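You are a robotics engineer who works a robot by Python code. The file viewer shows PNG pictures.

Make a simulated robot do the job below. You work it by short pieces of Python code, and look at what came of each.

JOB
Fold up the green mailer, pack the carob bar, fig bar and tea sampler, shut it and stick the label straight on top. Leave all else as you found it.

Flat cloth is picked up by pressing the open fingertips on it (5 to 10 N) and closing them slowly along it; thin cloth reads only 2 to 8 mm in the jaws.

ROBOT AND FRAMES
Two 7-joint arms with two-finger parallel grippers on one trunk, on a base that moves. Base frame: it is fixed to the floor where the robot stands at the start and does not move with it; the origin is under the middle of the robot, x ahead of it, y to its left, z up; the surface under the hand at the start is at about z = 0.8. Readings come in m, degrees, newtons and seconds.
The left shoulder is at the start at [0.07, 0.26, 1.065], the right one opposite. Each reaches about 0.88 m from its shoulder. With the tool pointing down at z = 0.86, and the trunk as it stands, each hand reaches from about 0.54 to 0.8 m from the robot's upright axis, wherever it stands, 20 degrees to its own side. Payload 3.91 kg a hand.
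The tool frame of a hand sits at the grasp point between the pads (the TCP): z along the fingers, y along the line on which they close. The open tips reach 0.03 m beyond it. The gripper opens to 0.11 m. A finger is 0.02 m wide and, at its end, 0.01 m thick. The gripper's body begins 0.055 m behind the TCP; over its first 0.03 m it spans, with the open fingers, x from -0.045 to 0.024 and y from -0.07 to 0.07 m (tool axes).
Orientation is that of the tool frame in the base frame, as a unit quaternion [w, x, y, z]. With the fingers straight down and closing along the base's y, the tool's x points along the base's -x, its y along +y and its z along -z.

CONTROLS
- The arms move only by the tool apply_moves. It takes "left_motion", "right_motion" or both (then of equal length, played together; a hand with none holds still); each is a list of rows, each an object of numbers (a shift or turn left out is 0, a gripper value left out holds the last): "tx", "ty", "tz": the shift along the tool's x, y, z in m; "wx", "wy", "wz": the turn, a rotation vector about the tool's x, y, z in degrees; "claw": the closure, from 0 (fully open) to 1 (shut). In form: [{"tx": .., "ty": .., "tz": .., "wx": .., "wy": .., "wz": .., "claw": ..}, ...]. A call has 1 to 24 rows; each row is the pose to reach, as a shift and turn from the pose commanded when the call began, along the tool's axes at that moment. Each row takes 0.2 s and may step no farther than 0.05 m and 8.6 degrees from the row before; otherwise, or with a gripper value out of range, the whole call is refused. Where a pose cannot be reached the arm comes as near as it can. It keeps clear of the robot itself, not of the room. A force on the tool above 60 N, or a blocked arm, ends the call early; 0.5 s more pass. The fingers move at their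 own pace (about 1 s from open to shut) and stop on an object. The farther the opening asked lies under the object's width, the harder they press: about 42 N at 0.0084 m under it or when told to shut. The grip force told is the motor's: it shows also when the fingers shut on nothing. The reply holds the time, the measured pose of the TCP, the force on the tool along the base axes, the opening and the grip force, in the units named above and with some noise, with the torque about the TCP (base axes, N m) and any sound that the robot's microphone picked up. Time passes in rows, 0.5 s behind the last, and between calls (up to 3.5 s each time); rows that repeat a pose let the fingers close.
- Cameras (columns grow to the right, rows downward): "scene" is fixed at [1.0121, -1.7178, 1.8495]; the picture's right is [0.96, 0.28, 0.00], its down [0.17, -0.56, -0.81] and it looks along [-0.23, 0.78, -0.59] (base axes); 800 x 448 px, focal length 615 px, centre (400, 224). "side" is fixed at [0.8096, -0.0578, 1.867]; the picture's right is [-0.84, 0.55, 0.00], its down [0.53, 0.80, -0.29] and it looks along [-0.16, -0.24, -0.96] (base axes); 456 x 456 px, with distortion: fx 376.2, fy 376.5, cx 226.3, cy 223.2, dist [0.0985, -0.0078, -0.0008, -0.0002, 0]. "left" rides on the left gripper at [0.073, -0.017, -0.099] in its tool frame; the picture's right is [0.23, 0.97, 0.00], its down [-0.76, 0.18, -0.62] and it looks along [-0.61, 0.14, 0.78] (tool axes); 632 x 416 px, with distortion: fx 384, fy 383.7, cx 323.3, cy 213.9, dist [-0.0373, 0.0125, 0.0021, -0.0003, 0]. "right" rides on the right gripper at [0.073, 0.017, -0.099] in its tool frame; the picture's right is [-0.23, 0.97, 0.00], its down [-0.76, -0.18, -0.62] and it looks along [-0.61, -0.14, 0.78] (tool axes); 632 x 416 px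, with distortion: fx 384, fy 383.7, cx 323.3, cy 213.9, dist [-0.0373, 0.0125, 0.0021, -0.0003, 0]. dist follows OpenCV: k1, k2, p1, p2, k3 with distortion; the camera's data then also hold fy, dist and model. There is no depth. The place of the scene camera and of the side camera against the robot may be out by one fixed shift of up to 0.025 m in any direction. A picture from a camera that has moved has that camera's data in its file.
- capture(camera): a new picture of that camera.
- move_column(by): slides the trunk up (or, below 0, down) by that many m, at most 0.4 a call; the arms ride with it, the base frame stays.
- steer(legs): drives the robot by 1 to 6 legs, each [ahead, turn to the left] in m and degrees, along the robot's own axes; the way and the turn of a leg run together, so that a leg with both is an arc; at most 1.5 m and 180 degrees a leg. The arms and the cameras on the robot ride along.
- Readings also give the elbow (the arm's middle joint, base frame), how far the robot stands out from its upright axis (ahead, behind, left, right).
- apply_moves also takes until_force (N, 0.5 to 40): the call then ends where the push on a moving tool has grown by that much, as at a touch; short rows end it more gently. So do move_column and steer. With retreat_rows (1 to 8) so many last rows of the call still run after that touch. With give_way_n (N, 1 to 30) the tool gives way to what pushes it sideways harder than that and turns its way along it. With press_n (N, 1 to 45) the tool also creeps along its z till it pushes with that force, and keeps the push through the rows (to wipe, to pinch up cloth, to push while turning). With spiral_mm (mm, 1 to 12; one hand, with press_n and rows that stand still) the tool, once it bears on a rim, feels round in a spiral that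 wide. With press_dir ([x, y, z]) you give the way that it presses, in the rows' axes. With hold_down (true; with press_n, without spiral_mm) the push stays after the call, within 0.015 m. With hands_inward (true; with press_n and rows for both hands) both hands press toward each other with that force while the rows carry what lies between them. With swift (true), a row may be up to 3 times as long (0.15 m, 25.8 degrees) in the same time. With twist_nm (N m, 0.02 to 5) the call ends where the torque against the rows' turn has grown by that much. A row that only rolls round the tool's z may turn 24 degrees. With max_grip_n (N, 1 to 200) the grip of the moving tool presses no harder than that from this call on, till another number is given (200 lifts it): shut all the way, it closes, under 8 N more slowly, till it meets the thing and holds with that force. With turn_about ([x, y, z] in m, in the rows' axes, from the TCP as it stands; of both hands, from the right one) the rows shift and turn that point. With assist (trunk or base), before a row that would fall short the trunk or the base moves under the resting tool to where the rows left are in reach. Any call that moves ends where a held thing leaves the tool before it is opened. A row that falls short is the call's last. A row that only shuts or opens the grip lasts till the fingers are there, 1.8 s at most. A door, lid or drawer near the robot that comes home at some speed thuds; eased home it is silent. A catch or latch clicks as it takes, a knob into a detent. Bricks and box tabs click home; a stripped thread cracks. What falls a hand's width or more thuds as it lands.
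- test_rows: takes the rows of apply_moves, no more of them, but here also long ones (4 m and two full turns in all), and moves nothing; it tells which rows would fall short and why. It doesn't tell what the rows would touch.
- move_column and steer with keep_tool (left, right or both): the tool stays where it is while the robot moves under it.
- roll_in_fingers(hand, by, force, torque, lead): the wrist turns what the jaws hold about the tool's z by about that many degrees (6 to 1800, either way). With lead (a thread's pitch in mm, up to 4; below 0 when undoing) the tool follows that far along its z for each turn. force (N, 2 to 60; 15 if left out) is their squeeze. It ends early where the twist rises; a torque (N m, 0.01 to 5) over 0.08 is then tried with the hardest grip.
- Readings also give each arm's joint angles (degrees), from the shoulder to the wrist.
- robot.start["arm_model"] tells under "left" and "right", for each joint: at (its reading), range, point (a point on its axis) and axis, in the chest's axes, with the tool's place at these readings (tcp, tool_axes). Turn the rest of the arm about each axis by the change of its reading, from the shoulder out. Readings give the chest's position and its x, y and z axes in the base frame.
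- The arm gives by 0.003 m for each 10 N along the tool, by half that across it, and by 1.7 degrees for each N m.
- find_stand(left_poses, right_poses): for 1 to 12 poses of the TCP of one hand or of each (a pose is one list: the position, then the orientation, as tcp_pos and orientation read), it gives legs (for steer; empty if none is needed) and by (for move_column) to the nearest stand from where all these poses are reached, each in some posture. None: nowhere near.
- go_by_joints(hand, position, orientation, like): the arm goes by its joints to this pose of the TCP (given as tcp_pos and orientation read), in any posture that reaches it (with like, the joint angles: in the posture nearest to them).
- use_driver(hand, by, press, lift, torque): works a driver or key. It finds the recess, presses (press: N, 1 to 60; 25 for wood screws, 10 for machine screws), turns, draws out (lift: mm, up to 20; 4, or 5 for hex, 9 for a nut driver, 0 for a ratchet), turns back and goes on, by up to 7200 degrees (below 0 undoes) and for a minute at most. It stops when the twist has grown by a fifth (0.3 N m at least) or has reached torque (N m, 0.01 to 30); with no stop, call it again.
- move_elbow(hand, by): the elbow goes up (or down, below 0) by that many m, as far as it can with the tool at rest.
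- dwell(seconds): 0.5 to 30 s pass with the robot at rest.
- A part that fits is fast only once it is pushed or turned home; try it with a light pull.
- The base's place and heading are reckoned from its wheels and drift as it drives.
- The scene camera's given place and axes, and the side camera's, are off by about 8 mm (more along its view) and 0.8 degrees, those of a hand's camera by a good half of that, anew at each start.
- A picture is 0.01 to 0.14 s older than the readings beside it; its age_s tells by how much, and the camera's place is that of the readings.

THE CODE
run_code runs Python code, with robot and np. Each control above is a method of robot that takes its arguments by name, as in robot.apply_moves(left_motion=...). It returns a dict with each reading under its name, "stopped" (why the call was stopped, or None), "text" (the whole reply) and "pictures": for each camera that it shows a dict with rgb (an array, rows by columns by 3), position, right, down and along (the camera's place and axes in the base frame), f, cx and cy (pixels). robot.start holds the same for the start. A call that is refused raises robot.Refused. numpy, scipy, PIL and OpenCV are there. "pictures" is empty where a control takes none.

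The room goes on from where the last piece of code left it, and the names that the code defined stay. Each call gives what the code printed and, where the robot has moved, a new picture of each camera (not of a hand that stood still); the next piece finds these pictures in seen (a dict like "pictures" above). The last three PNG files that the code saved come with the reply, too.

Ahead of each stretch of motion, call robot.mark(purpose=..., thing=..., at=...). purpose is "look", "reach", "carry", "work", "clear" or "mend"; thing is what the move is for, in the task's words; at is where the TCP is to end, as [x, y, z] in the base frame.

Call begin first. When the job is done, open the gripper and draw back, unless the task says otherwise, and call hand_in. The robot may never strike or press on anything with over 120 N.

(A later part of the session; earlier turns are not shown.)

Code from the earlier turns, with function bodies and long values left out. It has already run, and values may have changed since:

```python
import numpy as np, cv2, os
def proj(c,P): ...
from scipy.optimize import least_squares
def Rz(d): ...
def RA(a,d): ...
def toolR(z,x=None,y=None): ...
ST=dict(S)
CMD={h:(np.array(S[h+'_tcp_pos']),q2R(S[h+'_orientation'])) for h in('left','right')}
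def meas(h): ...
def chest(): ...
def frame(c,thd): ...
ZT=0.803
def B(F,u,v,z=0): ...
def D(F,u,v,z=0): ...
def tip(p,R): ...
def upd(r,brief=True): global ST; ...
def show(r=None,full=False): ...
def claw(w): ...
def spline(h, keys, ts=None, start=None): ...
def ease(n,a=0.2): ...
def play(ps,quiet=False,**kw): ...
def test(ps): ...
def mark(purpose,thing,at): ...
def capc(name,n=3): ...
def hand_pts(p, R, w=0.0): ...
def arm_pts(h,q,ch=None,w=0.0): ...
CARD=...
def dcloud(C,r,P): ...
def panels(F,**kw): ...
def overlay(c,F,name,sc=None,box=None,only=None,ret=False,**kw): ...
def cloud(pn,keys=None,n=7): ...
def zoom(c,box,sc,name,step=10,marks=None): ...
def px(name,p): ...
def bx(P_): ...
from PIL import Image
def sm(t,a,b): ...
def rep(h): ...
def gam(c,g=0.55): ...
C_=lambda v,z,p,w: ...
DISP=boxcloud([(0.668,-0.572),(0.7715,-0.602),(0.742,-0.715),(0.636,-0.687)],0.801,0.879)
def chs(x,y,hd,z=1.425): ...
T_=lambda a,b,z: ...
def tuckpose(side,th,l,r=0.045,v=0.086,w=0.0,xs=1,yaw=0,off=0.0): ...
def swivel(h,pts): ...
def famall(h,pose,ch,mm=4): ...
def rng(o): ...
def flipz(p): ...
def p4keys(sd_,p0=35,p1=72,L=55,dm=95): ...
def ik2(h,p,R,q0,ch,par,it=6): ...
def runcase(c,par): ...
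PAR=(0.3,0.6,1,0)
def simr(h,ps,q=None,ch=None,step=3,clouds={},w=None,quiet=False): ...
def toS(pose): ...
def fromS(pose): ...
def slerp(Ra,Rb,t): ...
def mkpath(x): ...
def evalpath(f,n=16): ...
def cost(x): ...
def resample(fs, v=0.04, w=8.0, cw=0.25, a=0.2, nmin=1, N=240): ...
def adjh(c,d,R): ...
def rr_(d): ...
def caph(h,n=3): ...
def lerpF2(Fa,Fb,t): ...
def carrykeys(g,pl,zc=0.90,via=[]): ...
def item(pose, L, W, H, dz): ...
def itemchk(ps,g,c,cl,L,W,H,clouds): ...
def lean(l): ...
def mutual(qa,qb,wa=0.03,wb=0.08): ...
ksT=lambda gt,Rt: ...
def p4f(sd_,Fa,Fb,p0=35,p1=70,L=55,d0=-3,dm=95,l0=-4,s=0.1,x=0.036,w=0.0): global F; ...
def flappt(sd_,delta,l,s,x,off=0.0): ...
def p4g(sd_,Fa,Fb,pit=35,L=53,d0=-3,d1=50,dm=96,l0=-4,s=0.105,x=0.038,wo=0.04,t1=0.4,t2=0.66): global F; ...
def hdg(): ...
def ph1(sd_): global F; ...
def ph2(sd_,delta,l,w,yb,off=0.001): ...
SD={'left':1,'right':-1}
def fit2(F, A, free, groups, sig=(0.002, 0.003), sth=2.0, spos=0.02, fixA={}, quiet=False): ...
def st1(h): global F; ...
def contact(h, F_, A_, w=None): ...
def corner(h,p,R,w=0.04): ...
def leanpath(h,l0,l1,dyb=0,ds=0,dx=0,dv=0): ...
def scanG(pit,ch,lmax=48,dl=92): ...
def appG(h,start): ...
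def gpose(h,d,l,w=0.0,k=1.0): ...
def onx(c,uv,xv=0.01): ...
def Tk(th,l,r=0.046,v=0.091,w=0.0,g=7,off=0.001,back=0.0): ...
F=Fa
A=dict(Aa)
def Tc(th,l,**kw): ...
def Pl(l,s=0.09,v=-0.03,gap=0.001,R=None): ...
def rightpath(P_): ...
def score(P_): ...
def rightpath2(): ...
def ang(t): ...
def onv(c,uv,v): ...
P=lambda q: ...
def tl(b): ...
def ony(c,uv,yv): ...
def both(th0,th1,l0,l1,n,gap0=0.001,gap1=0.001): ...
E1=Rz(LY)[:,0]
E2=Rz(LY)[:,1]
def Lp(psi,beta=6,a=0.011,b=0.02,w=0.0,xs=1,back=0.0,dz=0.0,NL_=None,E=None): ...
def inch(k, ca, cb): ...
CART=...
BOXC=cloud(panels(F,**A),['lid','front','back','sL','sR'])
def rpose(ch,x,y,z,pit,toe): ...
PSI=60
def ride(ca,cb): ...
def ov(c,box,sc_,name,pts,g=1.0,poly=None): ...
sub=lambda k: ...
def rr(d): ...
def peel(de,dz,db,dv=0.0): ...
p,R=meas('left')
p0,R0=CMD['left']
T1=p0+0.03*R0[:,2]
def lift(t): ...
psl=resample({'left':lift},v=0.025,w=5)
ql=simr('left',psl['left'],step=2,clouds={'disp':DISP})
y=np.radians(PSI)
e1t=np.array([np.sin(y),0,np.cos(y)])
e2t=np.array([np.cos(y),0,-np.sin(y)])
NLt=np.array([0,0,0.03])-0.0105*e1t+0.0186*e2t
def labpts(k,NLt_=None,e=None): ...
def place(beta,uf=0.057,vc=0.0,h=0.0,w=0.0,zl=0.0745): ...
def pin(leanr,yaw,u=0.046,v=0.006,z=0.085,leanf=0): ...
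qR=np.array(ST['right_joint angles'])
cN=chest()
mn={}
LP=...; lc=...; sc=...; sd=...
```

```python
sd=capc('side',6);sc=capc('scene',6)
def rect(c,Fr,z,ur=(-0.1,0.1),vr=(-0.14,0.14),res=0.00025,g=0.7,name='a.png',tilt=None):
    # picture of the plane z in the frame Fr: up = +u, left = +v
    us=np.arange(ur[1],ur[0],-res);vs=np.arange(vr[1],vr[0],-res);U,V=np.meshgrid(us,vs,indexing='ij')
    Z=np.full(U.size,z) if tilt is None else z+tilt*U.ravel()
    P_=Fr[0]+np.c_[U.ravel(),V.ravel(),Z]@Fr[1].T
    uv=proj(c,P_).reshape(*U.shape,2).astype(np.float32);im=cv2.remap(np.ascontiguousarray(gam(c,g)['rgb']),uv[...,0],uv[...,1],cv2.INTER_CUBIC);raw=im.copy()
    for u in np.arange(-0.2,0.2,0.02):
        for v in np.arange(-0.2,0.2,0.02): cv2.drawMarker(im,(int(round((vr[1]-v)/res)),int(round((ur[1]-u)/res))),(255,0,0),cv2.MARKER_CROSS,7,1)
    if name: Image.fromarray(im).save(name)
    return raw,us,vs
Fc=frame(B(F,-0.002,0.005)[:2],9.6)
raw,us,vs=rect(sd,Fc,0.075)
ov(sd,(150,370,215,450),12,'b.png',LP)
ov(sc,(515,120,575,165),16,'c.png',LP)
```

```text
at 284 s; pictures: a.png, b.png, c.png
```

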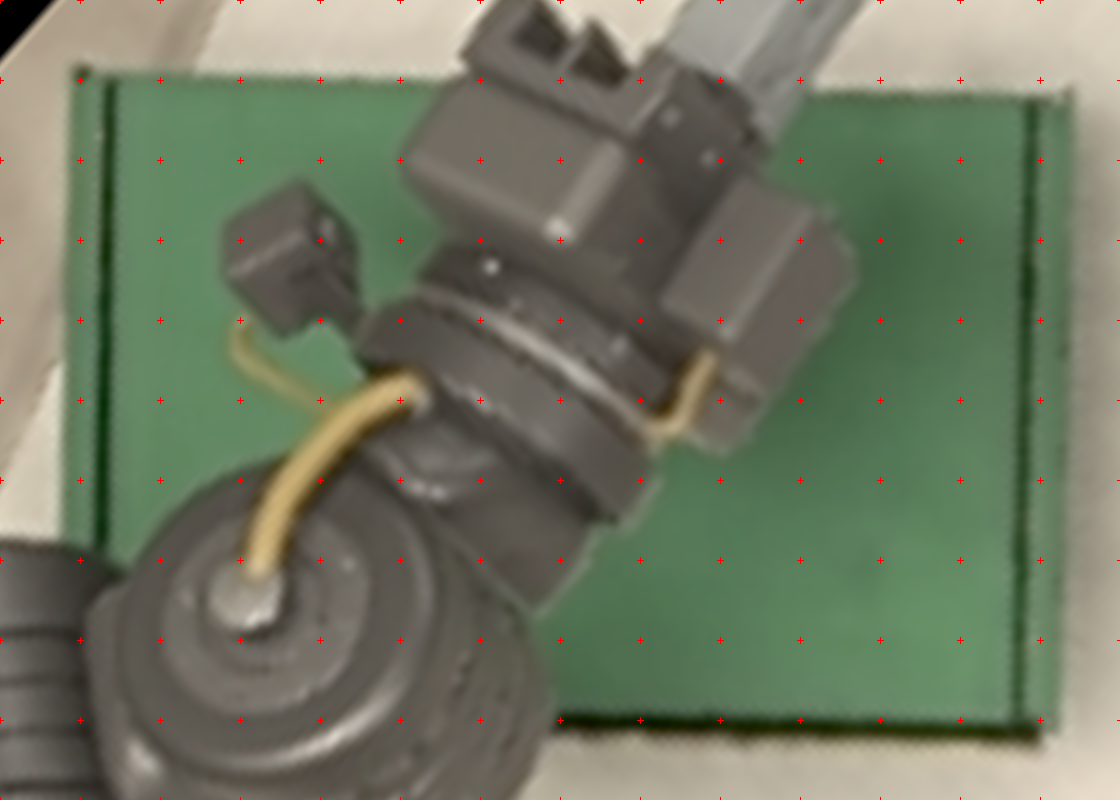

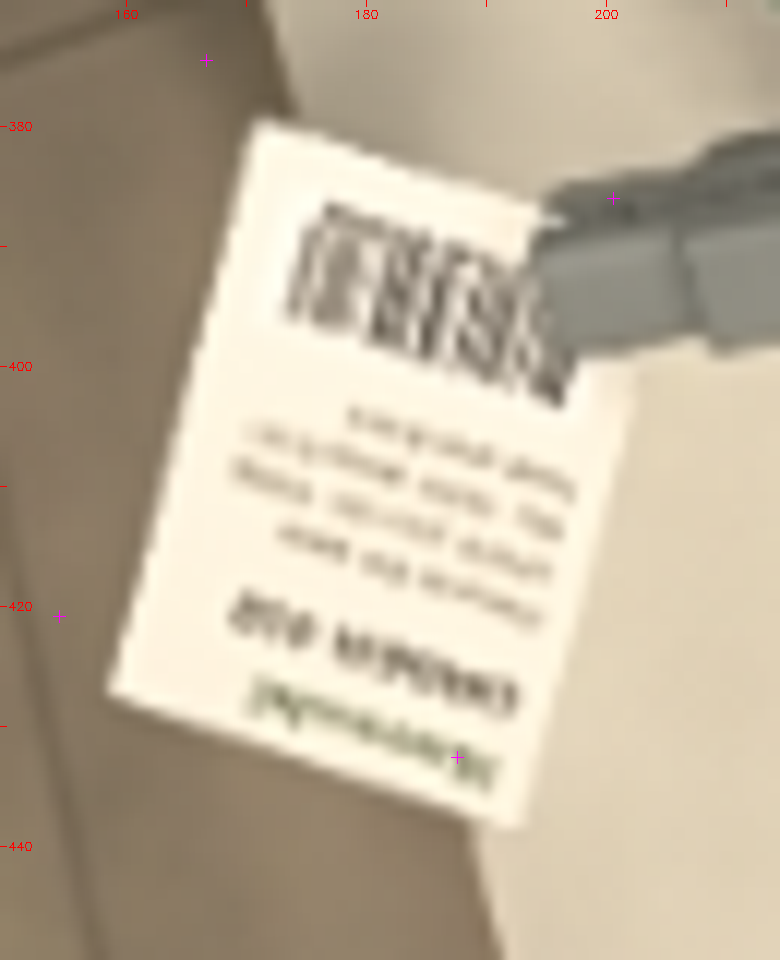

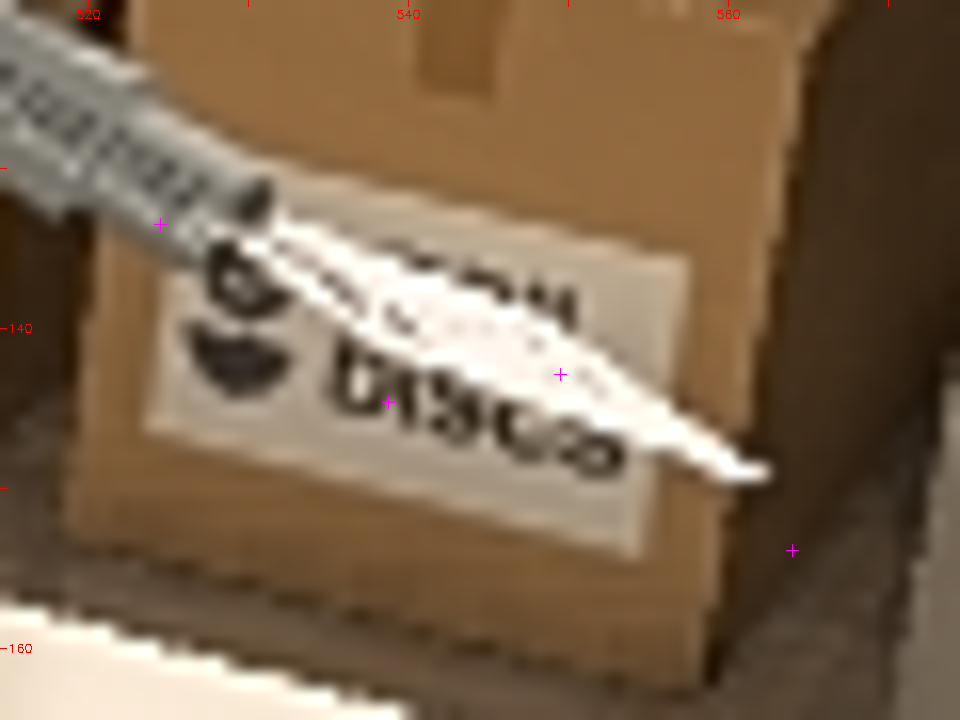

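```python
Fc=frame(B(Fc,0.0005,-0.0011)[:2],8.23)
obs=[(1,px('b.png',(254,116))),(2,px('b.png',(105,693))),(3,px('b.png',(521,830))),(2,px('c.png',(775,478))),(3,px('c.png',(530,300))),(1,px('c.png',(365,330)))]
def fitlab(obs,LP,wt=None):
    c_=LP.mean(0)
    def rr(x):
        Q=(LP-c_)*(1+x[4])@Rz(x[3]).T+c_+x[:3];return np.r_[np.concatenate([(proj(c,Q[i])[0]-uv)*(1 if c['rgb'].shape[1]==456 else 0.5) for i,(c,uv) in obs]),x[4]/0.03]
    s=least_squares(rr,np.zeros(5),x_scale=[0.001]*3+[1,0.01]);print('shift',s.x[:3].round(4),'yaw %.2f scale %.3f'%(s.x[3],s.x[4]),rr(s.x).round(1));return s.x,c_
x,cl=fitlab(obs,LP)
# the box in the arms' (wheel-reckoned) frame
def toodo(P_): return (P_-cl-x[:3])@Rz(x[3])+cl
co=toodo(Fc[0]);print('box centre',co,'heading',8.23-x[3],'old',F[0])
F=(np.r_[co[:2],ZT],Rz(8.23-x[3]));DZ=co[2]-ZT;print('dz',DZ)
BOXC=cloud(panels(F,**A),['lid','front','back','sL','sR'])
def bodypts(k,hl=0.066):
    return np.array([k[0]+k[1]@np.array([x_,y_,z_]) for x_ in(-0.023,0.023) for y_ in np.linspace(-hl,0,15) for z_ in(-0.055,-0.07,-0.085)]+[k[0]+k[1]@np.array([-0.045,y_,z_]) for y_ in np.linspace(-0.035,0,5) for z_ in(-0.055,-0.085)])
def dbox(P_):
    b=(P_-F[0])@F[1];d=np.c_[np.abs(b[:,0]+0.001)-0.0835,np.abs(b[:,1])-0.1255,b[:,2]-0.077];return float(np.min(np.where(d.max(1)<0,d.max(1),np.linalg.norm(np.maximum(d,0),axis=1))))
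for be in(22,25,28,30):
    print(be,[round(dbox(bodypts(place(be,uf=uf),hl)),4) for uf in(0.0565,0.053,0.05) for hl in(0.064,0.07)])
```

```text
shift [-0.0046  0.0135  0.0084] yaw 0.81 scale 0.014 [-0.   0.1  0.3 -0.2 -0.  -0.1  0.3 -0.1  0.5  0.   0.4 -0.1  0.5]
box centre [0.7866 0.0469 0.7946] heading 7.418502009590603 old [0.7834 0.0543 0.803 ]
dz -0.008363612123165609
22 [-0.0045, -0.0044, -0.0023, -0.002, 0.0003, 0.0002]
25 [-0.0025, -0.0023, 0.0006, 0.0005, 0.0021, 0.0022]
28 [-0.0003, -0.0, 0.003, 0.0034, 0.0054, 0.0052]
30 [0.0046, 0.0023, 0.0054, 0.005, 0.0074, 0.0074]
at 284 s; pictures: none, as the robot has not moved
```

```python
BE,UF=29,0.0535
ZL=0.0745-0.004
hov=place(BE,uf=UF,h=0.022,zl=ZL);hov=(hov[0],hov[1],1.0)
EL=meas('left')[0]-CMD['left'][0];ER=meas('right')[0]-CMD['right'][0];print(EL,ER)
pL,RL=CMD['left']
fl=spline('left',[((pL+hov[0])/2+np.array([0,0,0.015]),slerp(RL,hov[1],0.5),1.0),hov])
gR=pin(35,90,u=0.04,v=-0.062,z=0.125)
fr=spline('right',[gR])
ps=resample({'left':fl,'right':fr},v=0.035,w=7.0);print(len(ps['left']))
ql=simr('left',ps['left'],step=4,clouds={'box':BOXC});qr=simr('right',ps['right'],step=4,clouds={'box':BOXC});mu=mutual(ql,qr,0.0,0.0);print(min(mu))
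dl=[dcloud(*hand_pts(b[0],b[1],0),labpts(a)) for a,b in zip(ps['left'],ps['right'])];print('label to right hand',np.round(min(dl),3),'label over box',round(min(dbox(labpts(a)) for a in ps['left']),3),'body',round(min(dbox(bodypts(a,0.07)) for a in ps['left']),3))
t_=test(ps)
if min(mu)>0.03 and min(dl)>0.015 and 'every row' in t_['text']:
    mark('carry','label',hov[0])
    r=play(ps)
    sd=capc('side',6);sc=capc('scene',6);rc=caph('right');lc=caph('left')
    LP=labpts(meas('left'))
    ov(sd,(215,335,305,425),11,'a.png',LP)
    ov(sc,(445,115,520,175),14,'b.png',LP)
    overlay(gam(rc),F,'c.png',box=(0,0,632,416),sc=2,only=['lid','sL','sR','front','back'],**A)
```

```text
[-0.0007 -0.0005 -0.    ] [ 0.0006 -0.0018  0.    ]
10
   left 0 [ 63.  14. -92.  91.  15. -42.   1.] 0.0000 [0.58 0.35 1.07] card 0.453 table 0.138 box 0.063
   left 4 [ 62.  29. -95. 106.  10. -29.   1.] 0.0000 [0.54 0.44 1.09] card 0.486 table 0.134 box 0.060
   left 8 [ 60.  41. -98. 112.   8. -11.  -4.] 0.0000 [0.49 0.49 1.09] card 0.511 table 0.104 box 0.031
   left 9 [ 60.  42. -98. 112.   8.  -9.  -4.] 0.0000 [0.49 0.5  1.09] card 0.513 table 0.101 box 0.029
left min {'card': 0.453, 'table': 0.101, 'box': 0.029, 'err': 0.0}
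   right 0 [ 115.   63. -105.  126.  -49.   -7.  117.] 0.0000 [ 0.58 -0.57  1.32] card 0.161 table 0.311 box 0.269
   right 4 [ 100.   48. -105.  112.  -40.    1.   93.] 0.0000 [ 0.66 -0.5   1.29] card 0.147 table 0.222 box 0.151
   right 8 [  92.   28. -108.   88.  -40.   17.   69.] 0.0000 [ 0.72 -0.38  1.25] card 0.136 table 0.134 box 0.058
   right 9 [  91.   26. -108.   85.  -40.   18.   67.] 0.0000 [ 0.72 -0.36  1.24] card 0.135 table 0.126 box 0.050
right min {'card': 0.135, 'table': 0.126, 'box': 0.05, 'err': 0.0}
0.099
label to right hand 0.041 label over box 0.015 body 0.016
every row is in reach
t 287.0 stopped: None
left joints allow a turn about the tool's z of: [170.0, -180.0] | right joints allow a turn about the tool's z of: [120.0, -260.0]
left tip [0.7486 0.0601 0.9467] err [ 0.3 -1.5  1.7] 0.5 F [-0.7, -0.1, 0.8] T [0.03, -0.03, 0.01] open 0.0 24.5 q [61, 42, -99, 113, 8, -10, -4] elb [0.4893, 0.4986, 1.0958]
right tip [ 0.836  -0.0116  0.9277] err [ 1.6 -2.3 -0.3] 0.4 F [0.0, -0.2, -0.5] T [-0.01, -0.01, -0.01] open 0.0003 0.1 q [93, 26, -113, 86, -36, 19, 69] elb [0.7192, -0.3646, 1.257]
at 287 s; pictures: scene, right, left, side, a.png, b.png, c.png
```

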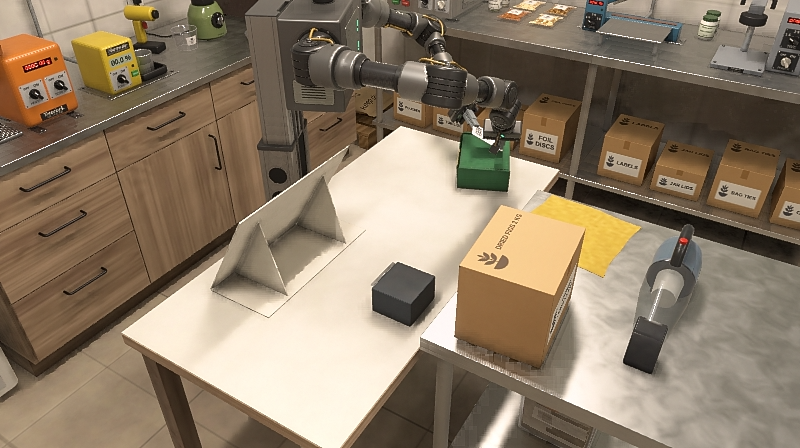

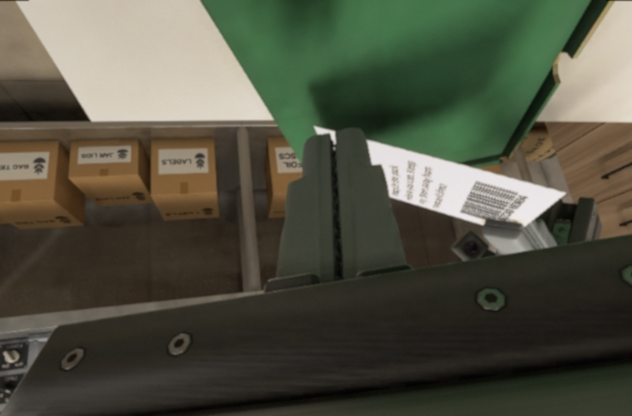

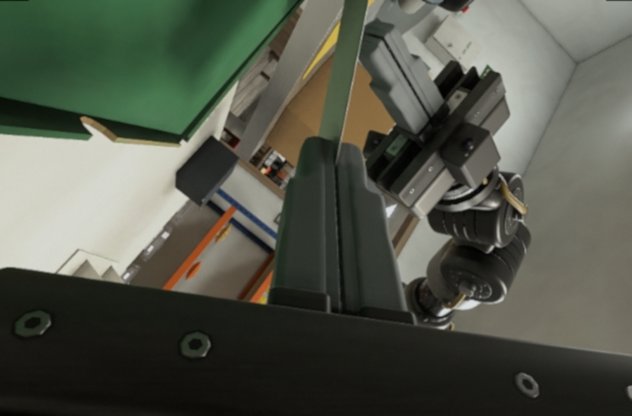

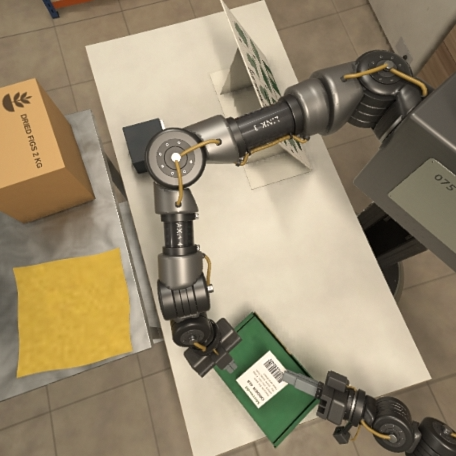

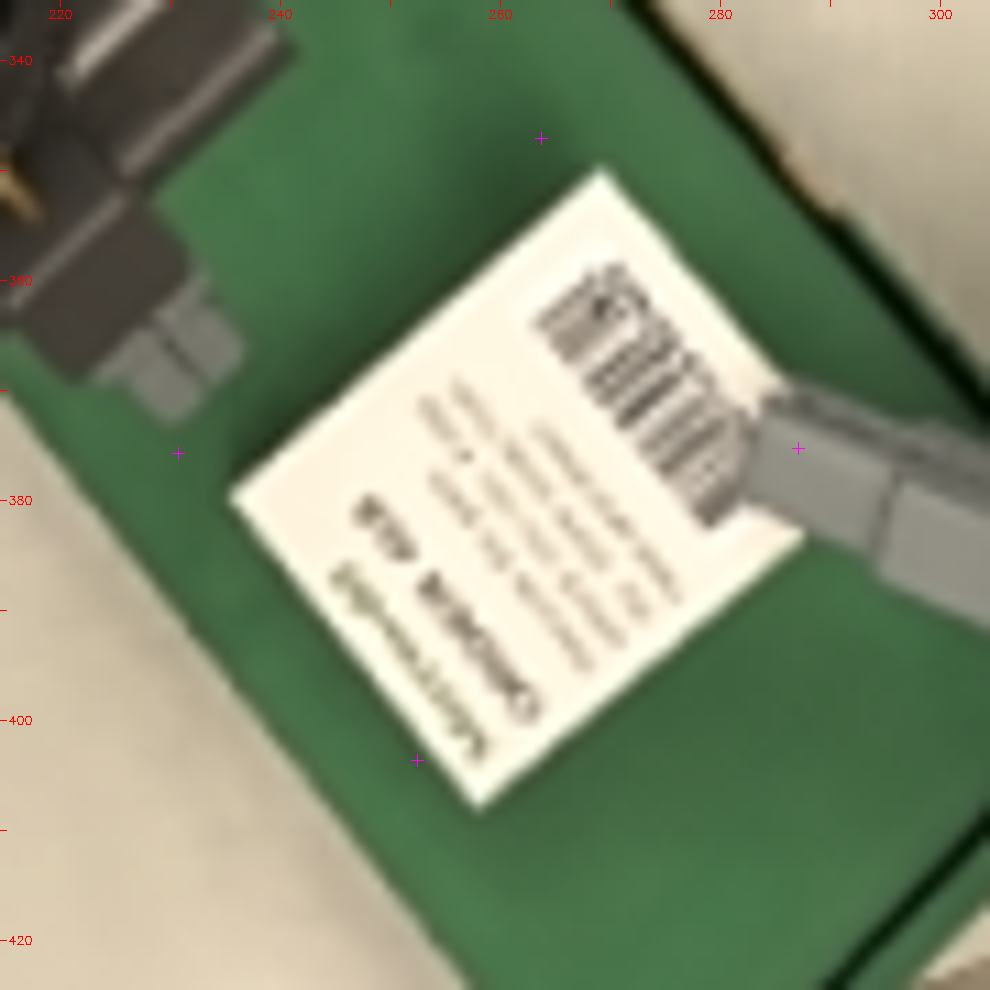

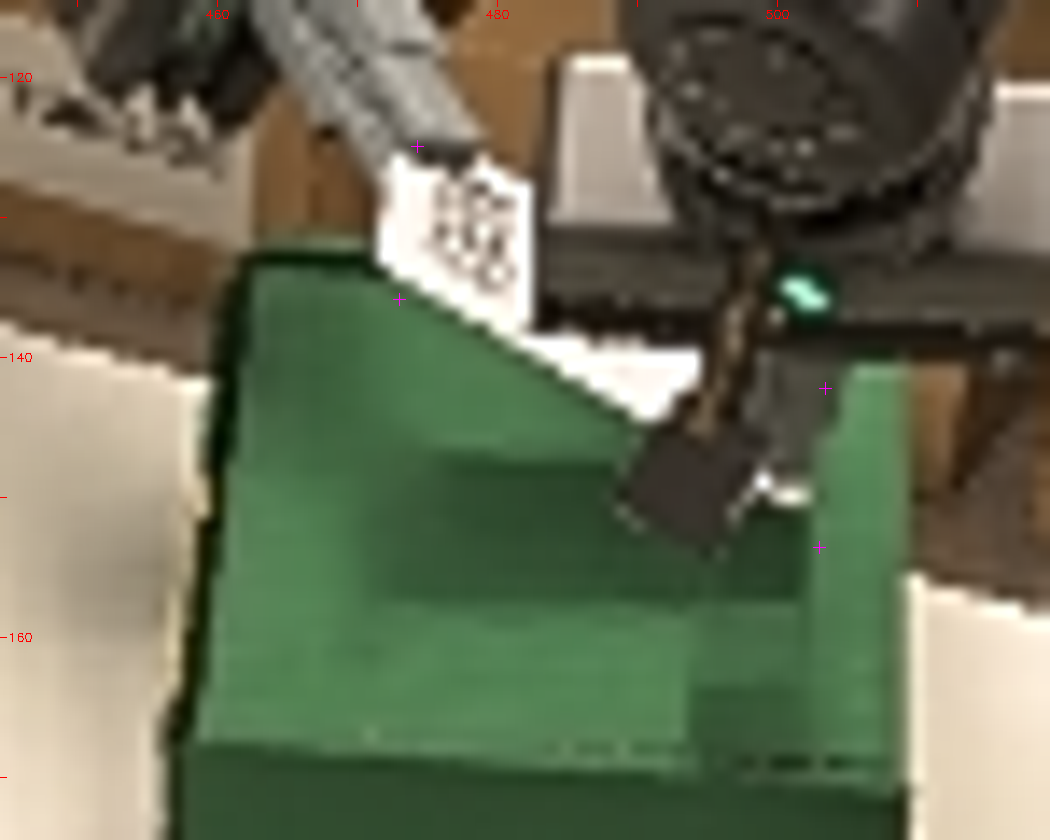

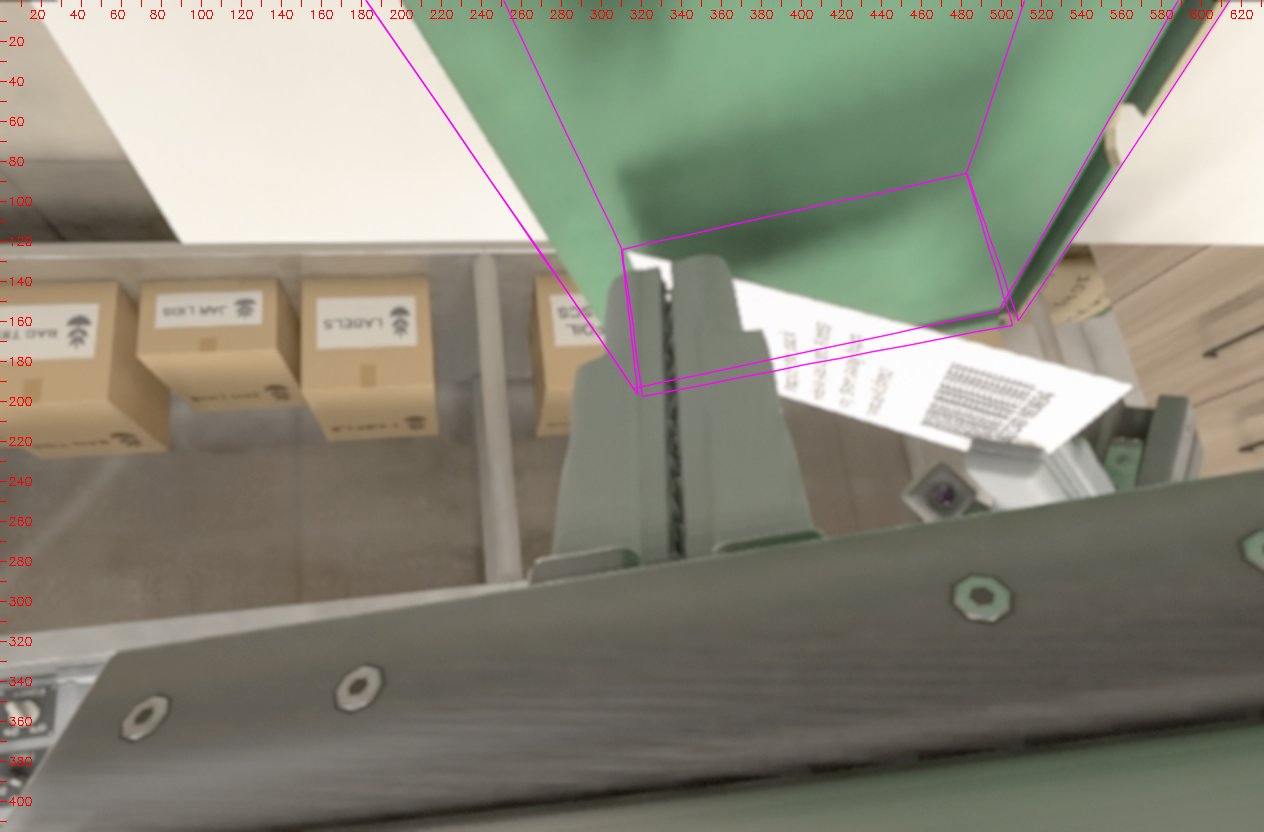

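```python
obs=[(1,px('a.png',(601,166))),(2,px('a.png',(230,496))),(3,px('a.png',(479,812))),(1,px('b.png',(376,262))),(2,px('b.png',(815,500)))]
x,cl=fitlab(obs,LP)
Q=(LP-cl)*(1+x[4])@Rz(x[3]).T+cl+x[:3];Qb=(Q-Fc[0])@Fc[1];print(Qb.round(4))
e1=Qb[3]-Qb[0];e2=Qb[3]-Qb[2];print('long axis yaw %.2f, far edge yaw %.2f, far edge dz %.4f'%(np.degrees(np.arctan2(e1[1],e1[0])),np.degrees(np.arctan2(-e2[0],e2[1])),e2[2]),'size',np.linalg.norm(e1),np.linalg.norm(e2))
# label plane rectified
tl_=e1[2]/e1[0];raw,us,vs=rect(sd,Fc,Qb[3,2]-tl_*Qb[3,0],ur=(-0.08,0.08),vr=(-0.06,0.06),res=0.0002,tilt=tl_,name='a.png')
# the right camera: label corners and lid in the right hand's frame
oR=[px('c.png',(1133,385))[1],px('c.png',(626,251))[1]]
def rr(d): return np.r_[(proj(rc,LP[[1,2]]+d)-np.array(oR)).ravel(),d/0.02]
sR=least_squares(rr,np.zeros(3),x_scale=0.001);print('label as the right hand sees it, minus left reading',(sR.x@F[1]).round(4),rr(sR.x).round(1))
print(((LP-F[0])@F[1]).round(4))
```

```text
shift [-0.0062  0.0124  0.0043] yaw 0.79 scale 0.018 [-0.1  0.3  0.   0.   0.1 -0.3  0.2 -0.3 -0.2  0.1  0.6]
[[-0.0467  0.0388  0.1537]
 [-0.0465 -0.0386  0.1531]
 [ 0.0539 -0.0379  0.097 ]
 [ 0.0537  0.0395  0.0977]]
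long axis yaw 0.40, far edge yaw 0.13, far edge dz 0.0007 size 0.11498705556181282 0.07733642674953786
label as the right hand sees it, minus left reading [-0.      0.0026  0.0005] [-0.1  0.2  0.1 -0.2 -0.   0.1  0. ]
[[-0.0452  0.0365  0.1489]
 [-0.0451 -0.0395  0.1483]
 [ 0.0536 -0.0387  0.0932]
 [ 0.0534  0.0373  0.0939]]
at 287 s; pictures: a.png
```

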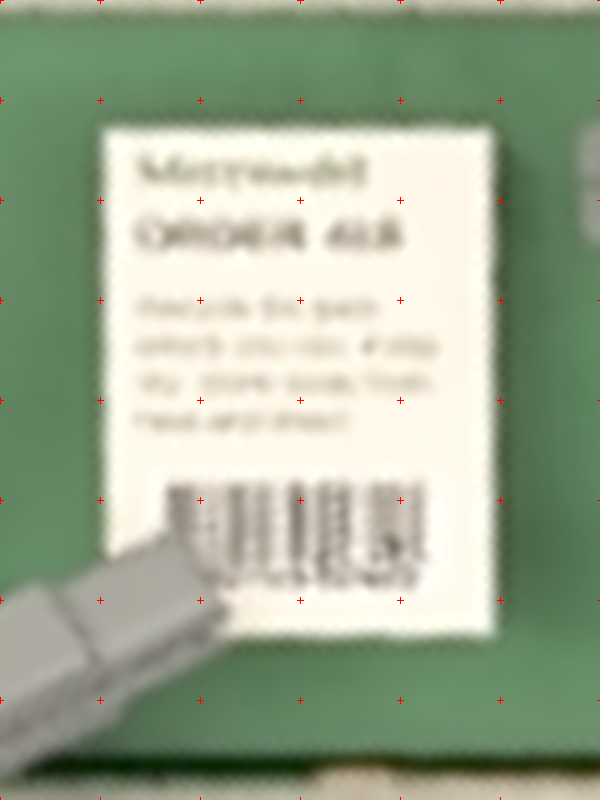

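```python
pL,RL=CMD['left'];dn=np.array([0,0,-1.])
ds=[0.004,0.010,0.0145,0.0172,0.019,0.0205,0.022,0.0235,0.025]
gR=pin(35,90,u=0.045,v=0.010,z=0.104);ER=meas('right')[0]-CMD['right'][0];gR=(gR[0]-ER,gR[1],1.0)
pR,RR=CMD['right'];tr=[0.08,0.3,0.55,0.8,0.96,1,1,1,1]
ps={'left':[(pL+d*dn,RL,1.0) for d in ds],'right':[(pR+(gR[0]-pR)*t+np.array([0,0,0.004])*np.sin(np.pi*t),RR,1.0) for t in tr]}
for a,b in zip(ps['left'],ps['right']):
    L_=labpts(a);grid=np.array([L_[0]+(L_[1]-L_[0])*i+(L_[3]-L_[0])*j for i in np.linspace(0,1,12) for j in np.linspace(0,1,18)])
    print(round(dcloud(*hand_pts(b[0],b[1],0),grid),3),end=' ')
mark('carry','label',ps['left'][5][0])
# the first rows are through free air; the last ones feel for the lid
r=play({h:v[:4] for h,v in ps.items()},quiet=True)
r=play({'left':ps['left'][4:],'right':ps['right'][4:]},until_force=2.0);rep('left');rep('right')
LP=labpts(meas('left'));print(((LP-F[0])@F[1]).round(4),'body clearance',dbox(bodypts(meas('left'),0.066)))
rc=caph('right');lc=caph('left');sd=capc('side',4)
zoom(gam(rc,0.8),(200,40,632,260),3,'a.png',step=10)
```

```text
0.028 0.025 0.025 0.021 0.019 0.019 0.02 0.022 0.023 t 290.6 stopped: None
left joints allow a turn about the tool's z of: [170.0, -180.0] | right joints allow a turn about the tool's z of: [120.0, -260.0]
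left tip [0.7459 0.0617 0.9247] err [-2.4  0.1  4.6] 0.3 F [-0.5, -0.5, 1.6] T [-0.09, -0.12, -0.06] open 0.0 24.8 q [59, 41, -100, 110, 10, -7, -6] elb [0.4863, 0.4938, 1.0849]
right tip [0.8302 0.0602 0.9067] err [ 1.7 -4.8 -0.5] 0.4 F [-0.8, 0.1, -0.5] T [0.0, 0.0, 0.01] open 0.0003 0.0 q [90, 16, -113, 78, -34, 18, 72] elb [0.728, -0.2945, 1.236]
left tipbox [-0.0385  0.0199  0.1217] F [-0.6 -0.4  1.6] w 0.0 24.8
right tipbox [0.0449 0.0075 0.1037] F [-0.8  0.2 -0.5] w 0.0003 0.0
[[-0.0477  0.0385  0.1269]
 [-0.0476 -0.0375  0.1266]
 [ 0.0512 -0.0371  0.0717]
 [ 0.0511  0.0389  0.0721]] body clearance 0.004384433978858761
at 291 s; pictures: scene, right, left, side, a.png
```

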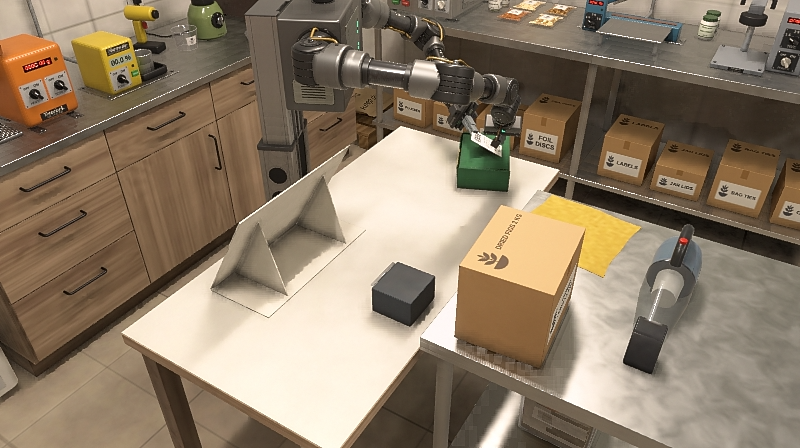

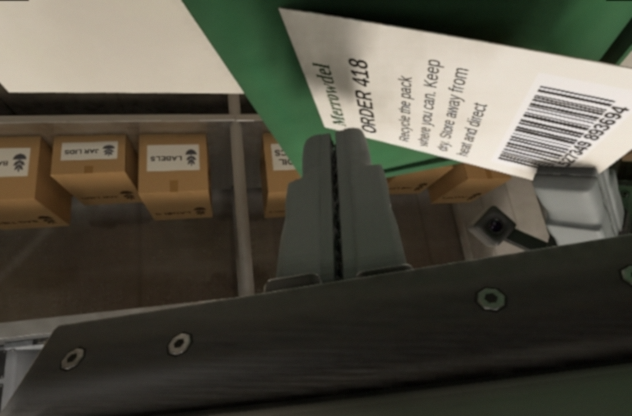

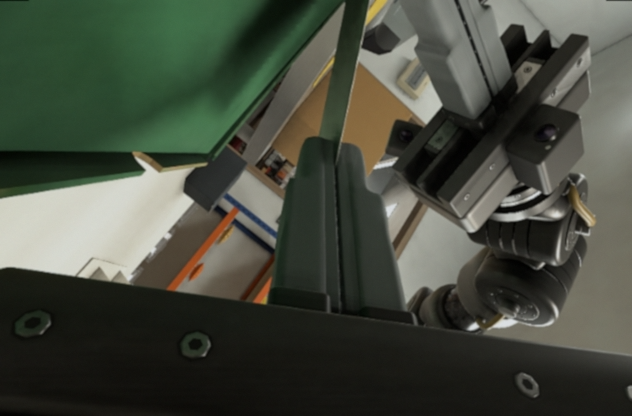

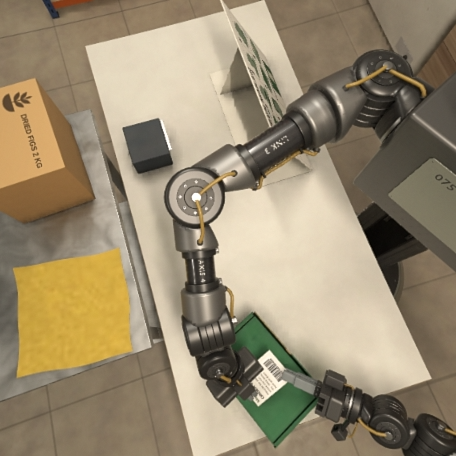

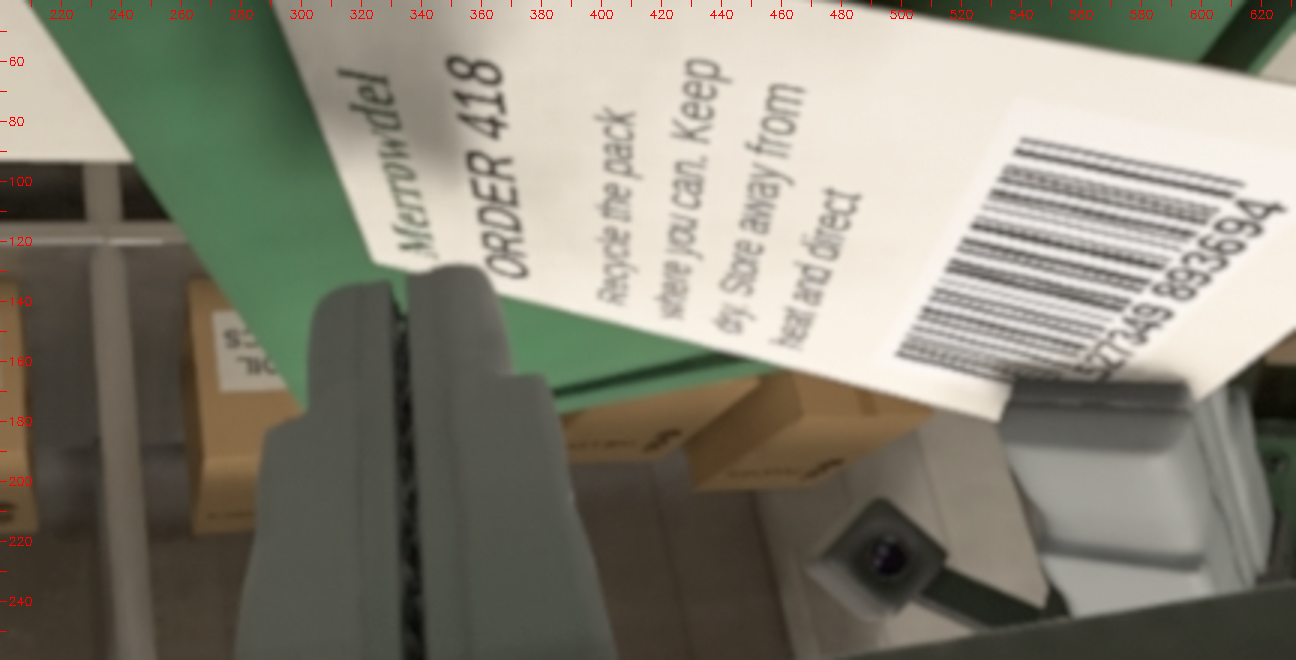

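```python
pR,RR=CMD['right'];eu=D(F,1,0,0)
ps={'right':[(pR+d*dn-0.003*eu*min(1,d/0.009)+D(F,0,0.002,0)*min(1,d/0.009),RR,1.0) for d in(0.004,0.009,0.0125,0.015,0.017,0.019,0.021,0.023)]}
mark('work','label',ps['right'][4][0])
r=play(ps,until_force=3.0);rep('left');rep('right')
LP=labpts(meas('left'));print(((LP-F[0])@F[1]).round(4))
rc=caph('right');zoom(gam(rc,0.8),(200,40,632,260),3,'a.png',step=10)
```

```text
t 292.5 stopped: stopped in row 7 (right hand): the force on the tool changed by as much as was asked; the commanded pose now lies on the row's line, as far along as the tool got
right joints allow a turn about the tool's z of: [130.0, -260.0] | stopped in row 7 (right hand): the force on the tool changed by as much as was asked; the commanded pose now lies on the row's line, as far along as the tool got
left tip [0.7458 0.0617 0.9246] err [-2.5  0.1  4.4] 0.3 F [-0.3, 0.3, 0.7] T [-0.04, -0.08, 0.0] open 0.0 24.3 q [58, 41, -100, 110, 10, -7, -6] elb [0.486, 0.4922, 1.0839]
right tip [0.8286 0.0626 0.8923] err [0. 0. 0.] 0.0 F [0.4, 0.5, -0.1] T [-0.02, -0.01, -0.01] open 0.0003 0.1 q [88, 15, -113, 78, -34, 17, 72] elb [0.7286, -0.2943, 1.2244]
left tipbox [-0.0386  0.0199  0.1216] F [-0.3  0.3  0.7] w 0.0 24.3
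right tipbox [0.0437 0.0101 0.0893] F [ 0.5  0.4 -0.1] w 0.0003 0.1
[[-0.0478  0.0385  0.1267]
 [-0.0478 -0.0375  0.1265]
 [ 0.0512 -0.0373  0.0721]
 [ 0.0512  0.0387  0.0723]]
at 292 s; pictures: scene, right, side, a.png
```

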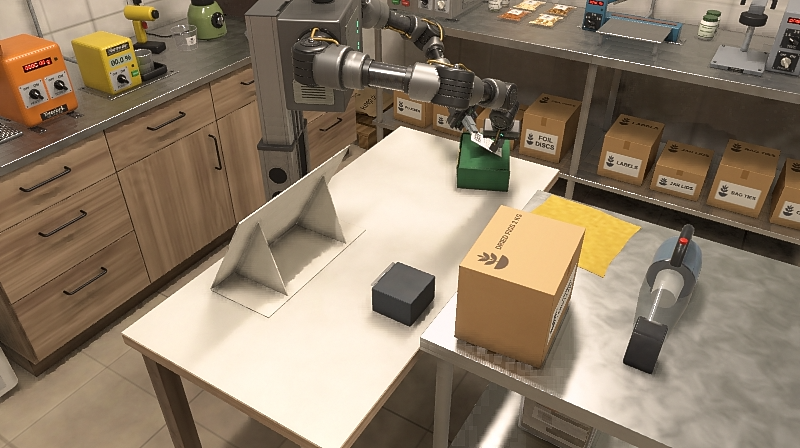

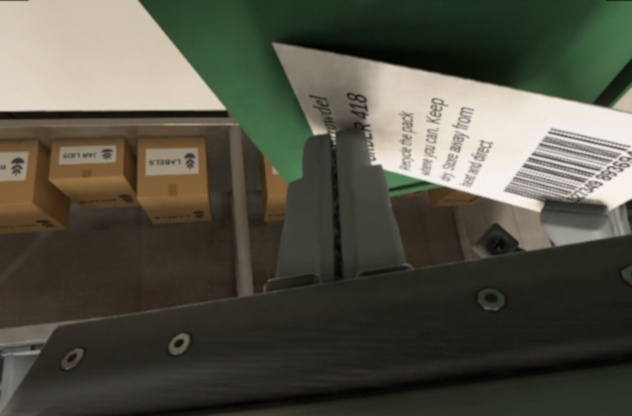

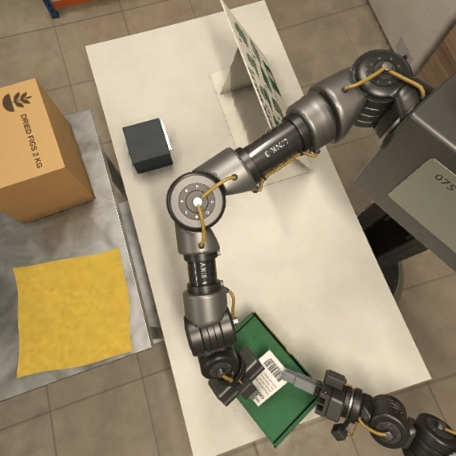

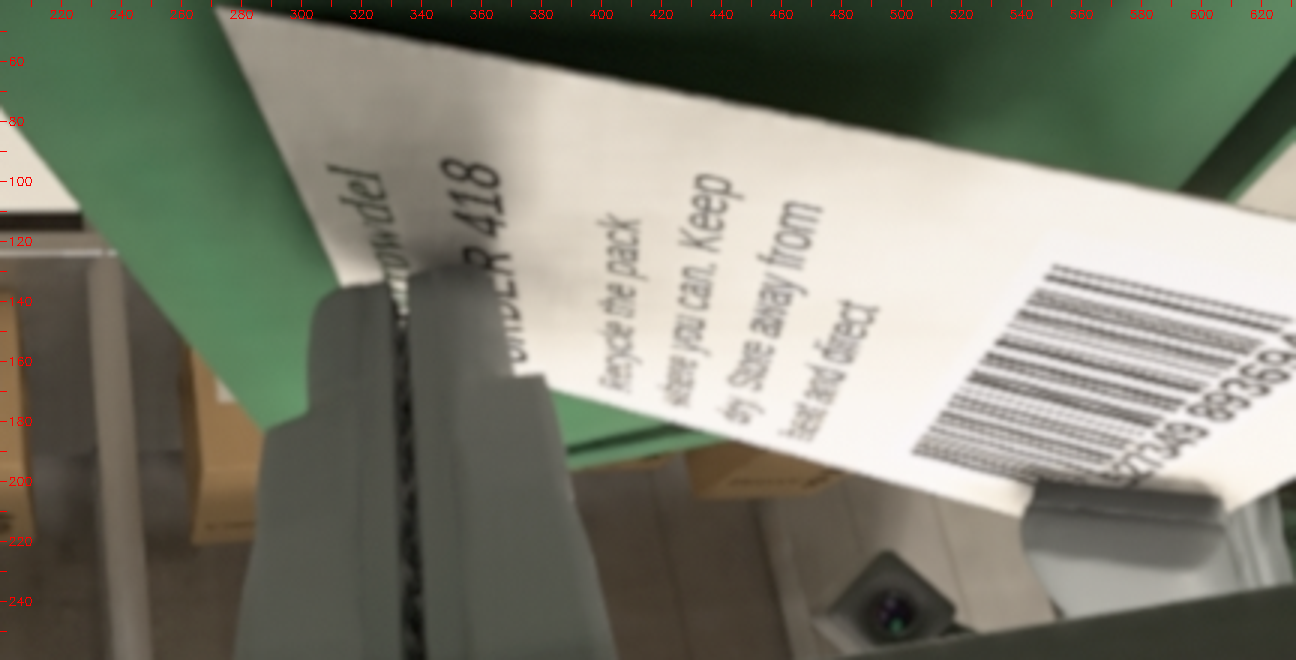

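```python
pL,RL=CMD['left'];pR,RR=CMD['right'];EL=meas('left')[0]-pL;ev_=D(F,0,1,0)
FE=B(F,0.0512,0,0.0722)-EL
B1,W1=10.0,0.108
def piv(t):
    be=29+(B1-29)*t;w=W1*t**0.9;Rr=RA(ev_,be-29);R=Rr@RL
    return (FE+Rr@(pL-FE)+R[:,1]*w/2+np.array([0,0,0.001])*min(1,3*t),R,claw(w))
def pivR(t):
    be=29+(B1-29)*t;return (pR+dn*(0.003+0.017*(np.tan(np.radians(29))-np.tan(np.radians(be)))),RR,1.0)
ts=ease(10,0.2)
ps={'left':[(pL,RL,1.0)]+[piv(t) for t in ts],'right':[pivR(0)]+[pivR(t) for t in ts]}
ql=simr('left',ps['left'],quiet=True)
for a,b in zip(ps['left'],ps['right']):
    k=(a[0]+EL+np.array([0,0,0.003]),a[1]);w=0.11*(1-a[2]);C1,r1=hand_pts(a[0]+EL,a[1],w);C2,r2=hand_pts(b[0],b[1],0)
    low=bx(a[0]+EL+a[1]@np.array([0.009,-w/2-0.0105,0.03]))
    print('w %.3f body %.4f %.4f'%(w,dbox(bodypts(k,0.064)),dbox(bodypts(k,0.07))),'low finger',low.round(4),'hands %.3f'%np.min(np.linalg.norm(C1[:,None]-C2[None],axis=2)-r1[:,None]-r2[None]))
test(ps)
```

```text
left min {'card': 0.51, 'table': 0.072, 'err': 0.0}
w 0.000 body 0.0056 0.0057 low finger [-0.0369  0.0243  0.1087] hands 0.061
w 0.006 body 0.0050 0.0048 low finger [-0.0374  0.0243  0.1076] hands 0.059
w 0.019 body 0.0048 0.0035 low finger [-0.0385  0.0243  0.1049] hands 0.054
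w 0.032 body 0.0059 0.0008 low finger [-0.0397  0.0243  0.1017] hands 0.051
w 0.045 body 0.0069 0.0013 low finger [-0.0408  0.0243  0.0983] hands 0.049
w 0.058 body 0.0076 0.0020 low finger [-0.0417  0.0243  0.0946] hands 0.048
w 0.070 body 0.0083 0.0026 low finger [-0.0425  0.0243  0.0909] hands 0.049
w 0.082 body 0.0091 0.0033 low finger [-0.0431  0.0243  0.0872] hands 0.051
w 0.094 body 0.0098 0.0040 low finger [-0.0436  0.0243  0.0835] hands 0.054
w 0.104 body 0.0105 0.0046 low finger [-0.0439  0.0243  0.0803] hands 0.057
w 0.108 body 0.0108 0.0049 low finger [-0.044   0.0243  0.079 ] hands 0.059
every row is in reach
at 292 s; pictures: scene, side
```

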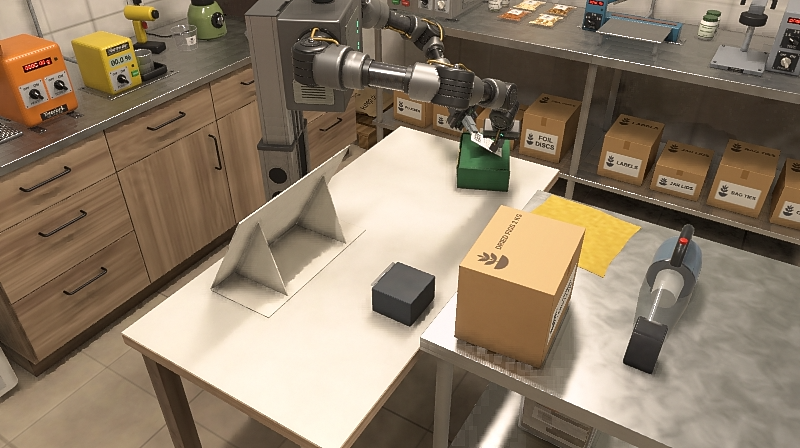

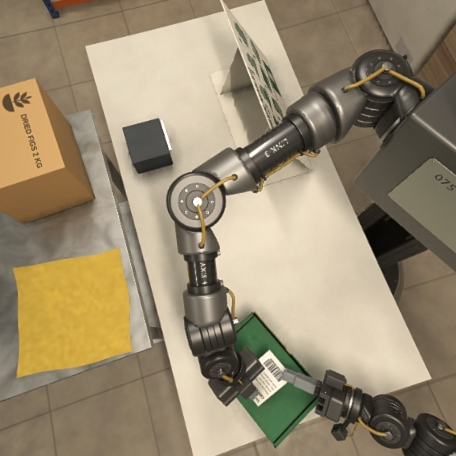

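```python
mark('work','label',ps['left'][-1][0])
pl=[(pL,RL,1.0),(pL,RL,1.0),(pL,RL,claw(0.006))]+ps['left'][2:]
pr=[pivR(0),pivR(0),pivR(0)]+ps['right'][2:]
r=play({'left':pl,'right':pr});rep('left');rep('right')
rc=caph('right');zoom(gam(rc,0.8),(150,0,632,260),2,'a.png',step=20)
sd=capc('side',6);tl_=-np.tan(np.radians(10));raw,us,vs=rect(sd,Fc,0.0755-tl_*0.052,ur=(-0.09,0.09),vr=(-0.07,0.07),res=0.0002,tilt=tl_,name='b.png')
```

```text
t 295.2 stopped: None
left joints allow a turn about the tool's z of: [150.0, -210.0] | right joints allow a turn about the tool's z of: [130.0, -260.0]
left tip [0.745  0.0621 0.9452] err [-1.6  0.8  3. ] 0.5 F [-0.4, 0.8, -0.9] T [0.03, 0.03, 0.02] open 0.1083 1.0 q [54, 41, -99, 110, 21, -5, -28] elb [0.4717, 0.4933, 1.0631]
right tip [0.8274 0.0642 0.8838] err [-1.2  1.6  0.9] 0.0 F [0.1, -0.7, 3.6] T [0.0, 0.03, 0.01] open 0.0003 0.1 q [87, 15, -113, 77, -33, 16, 71] elb [0.7249, -0.2914, 1.222]
left tipbox [-0.0394  0.0204  0.1422] F [-0.3  0.8 -0.9] w 0.1083 1.0
right tipbox [0.0427 0.0119 0.0808] F [ 0.  -0.7  3.6] w 0.0003 0.1
at 295 s; pictures: scene, right, left, side, a.png, b.png
```

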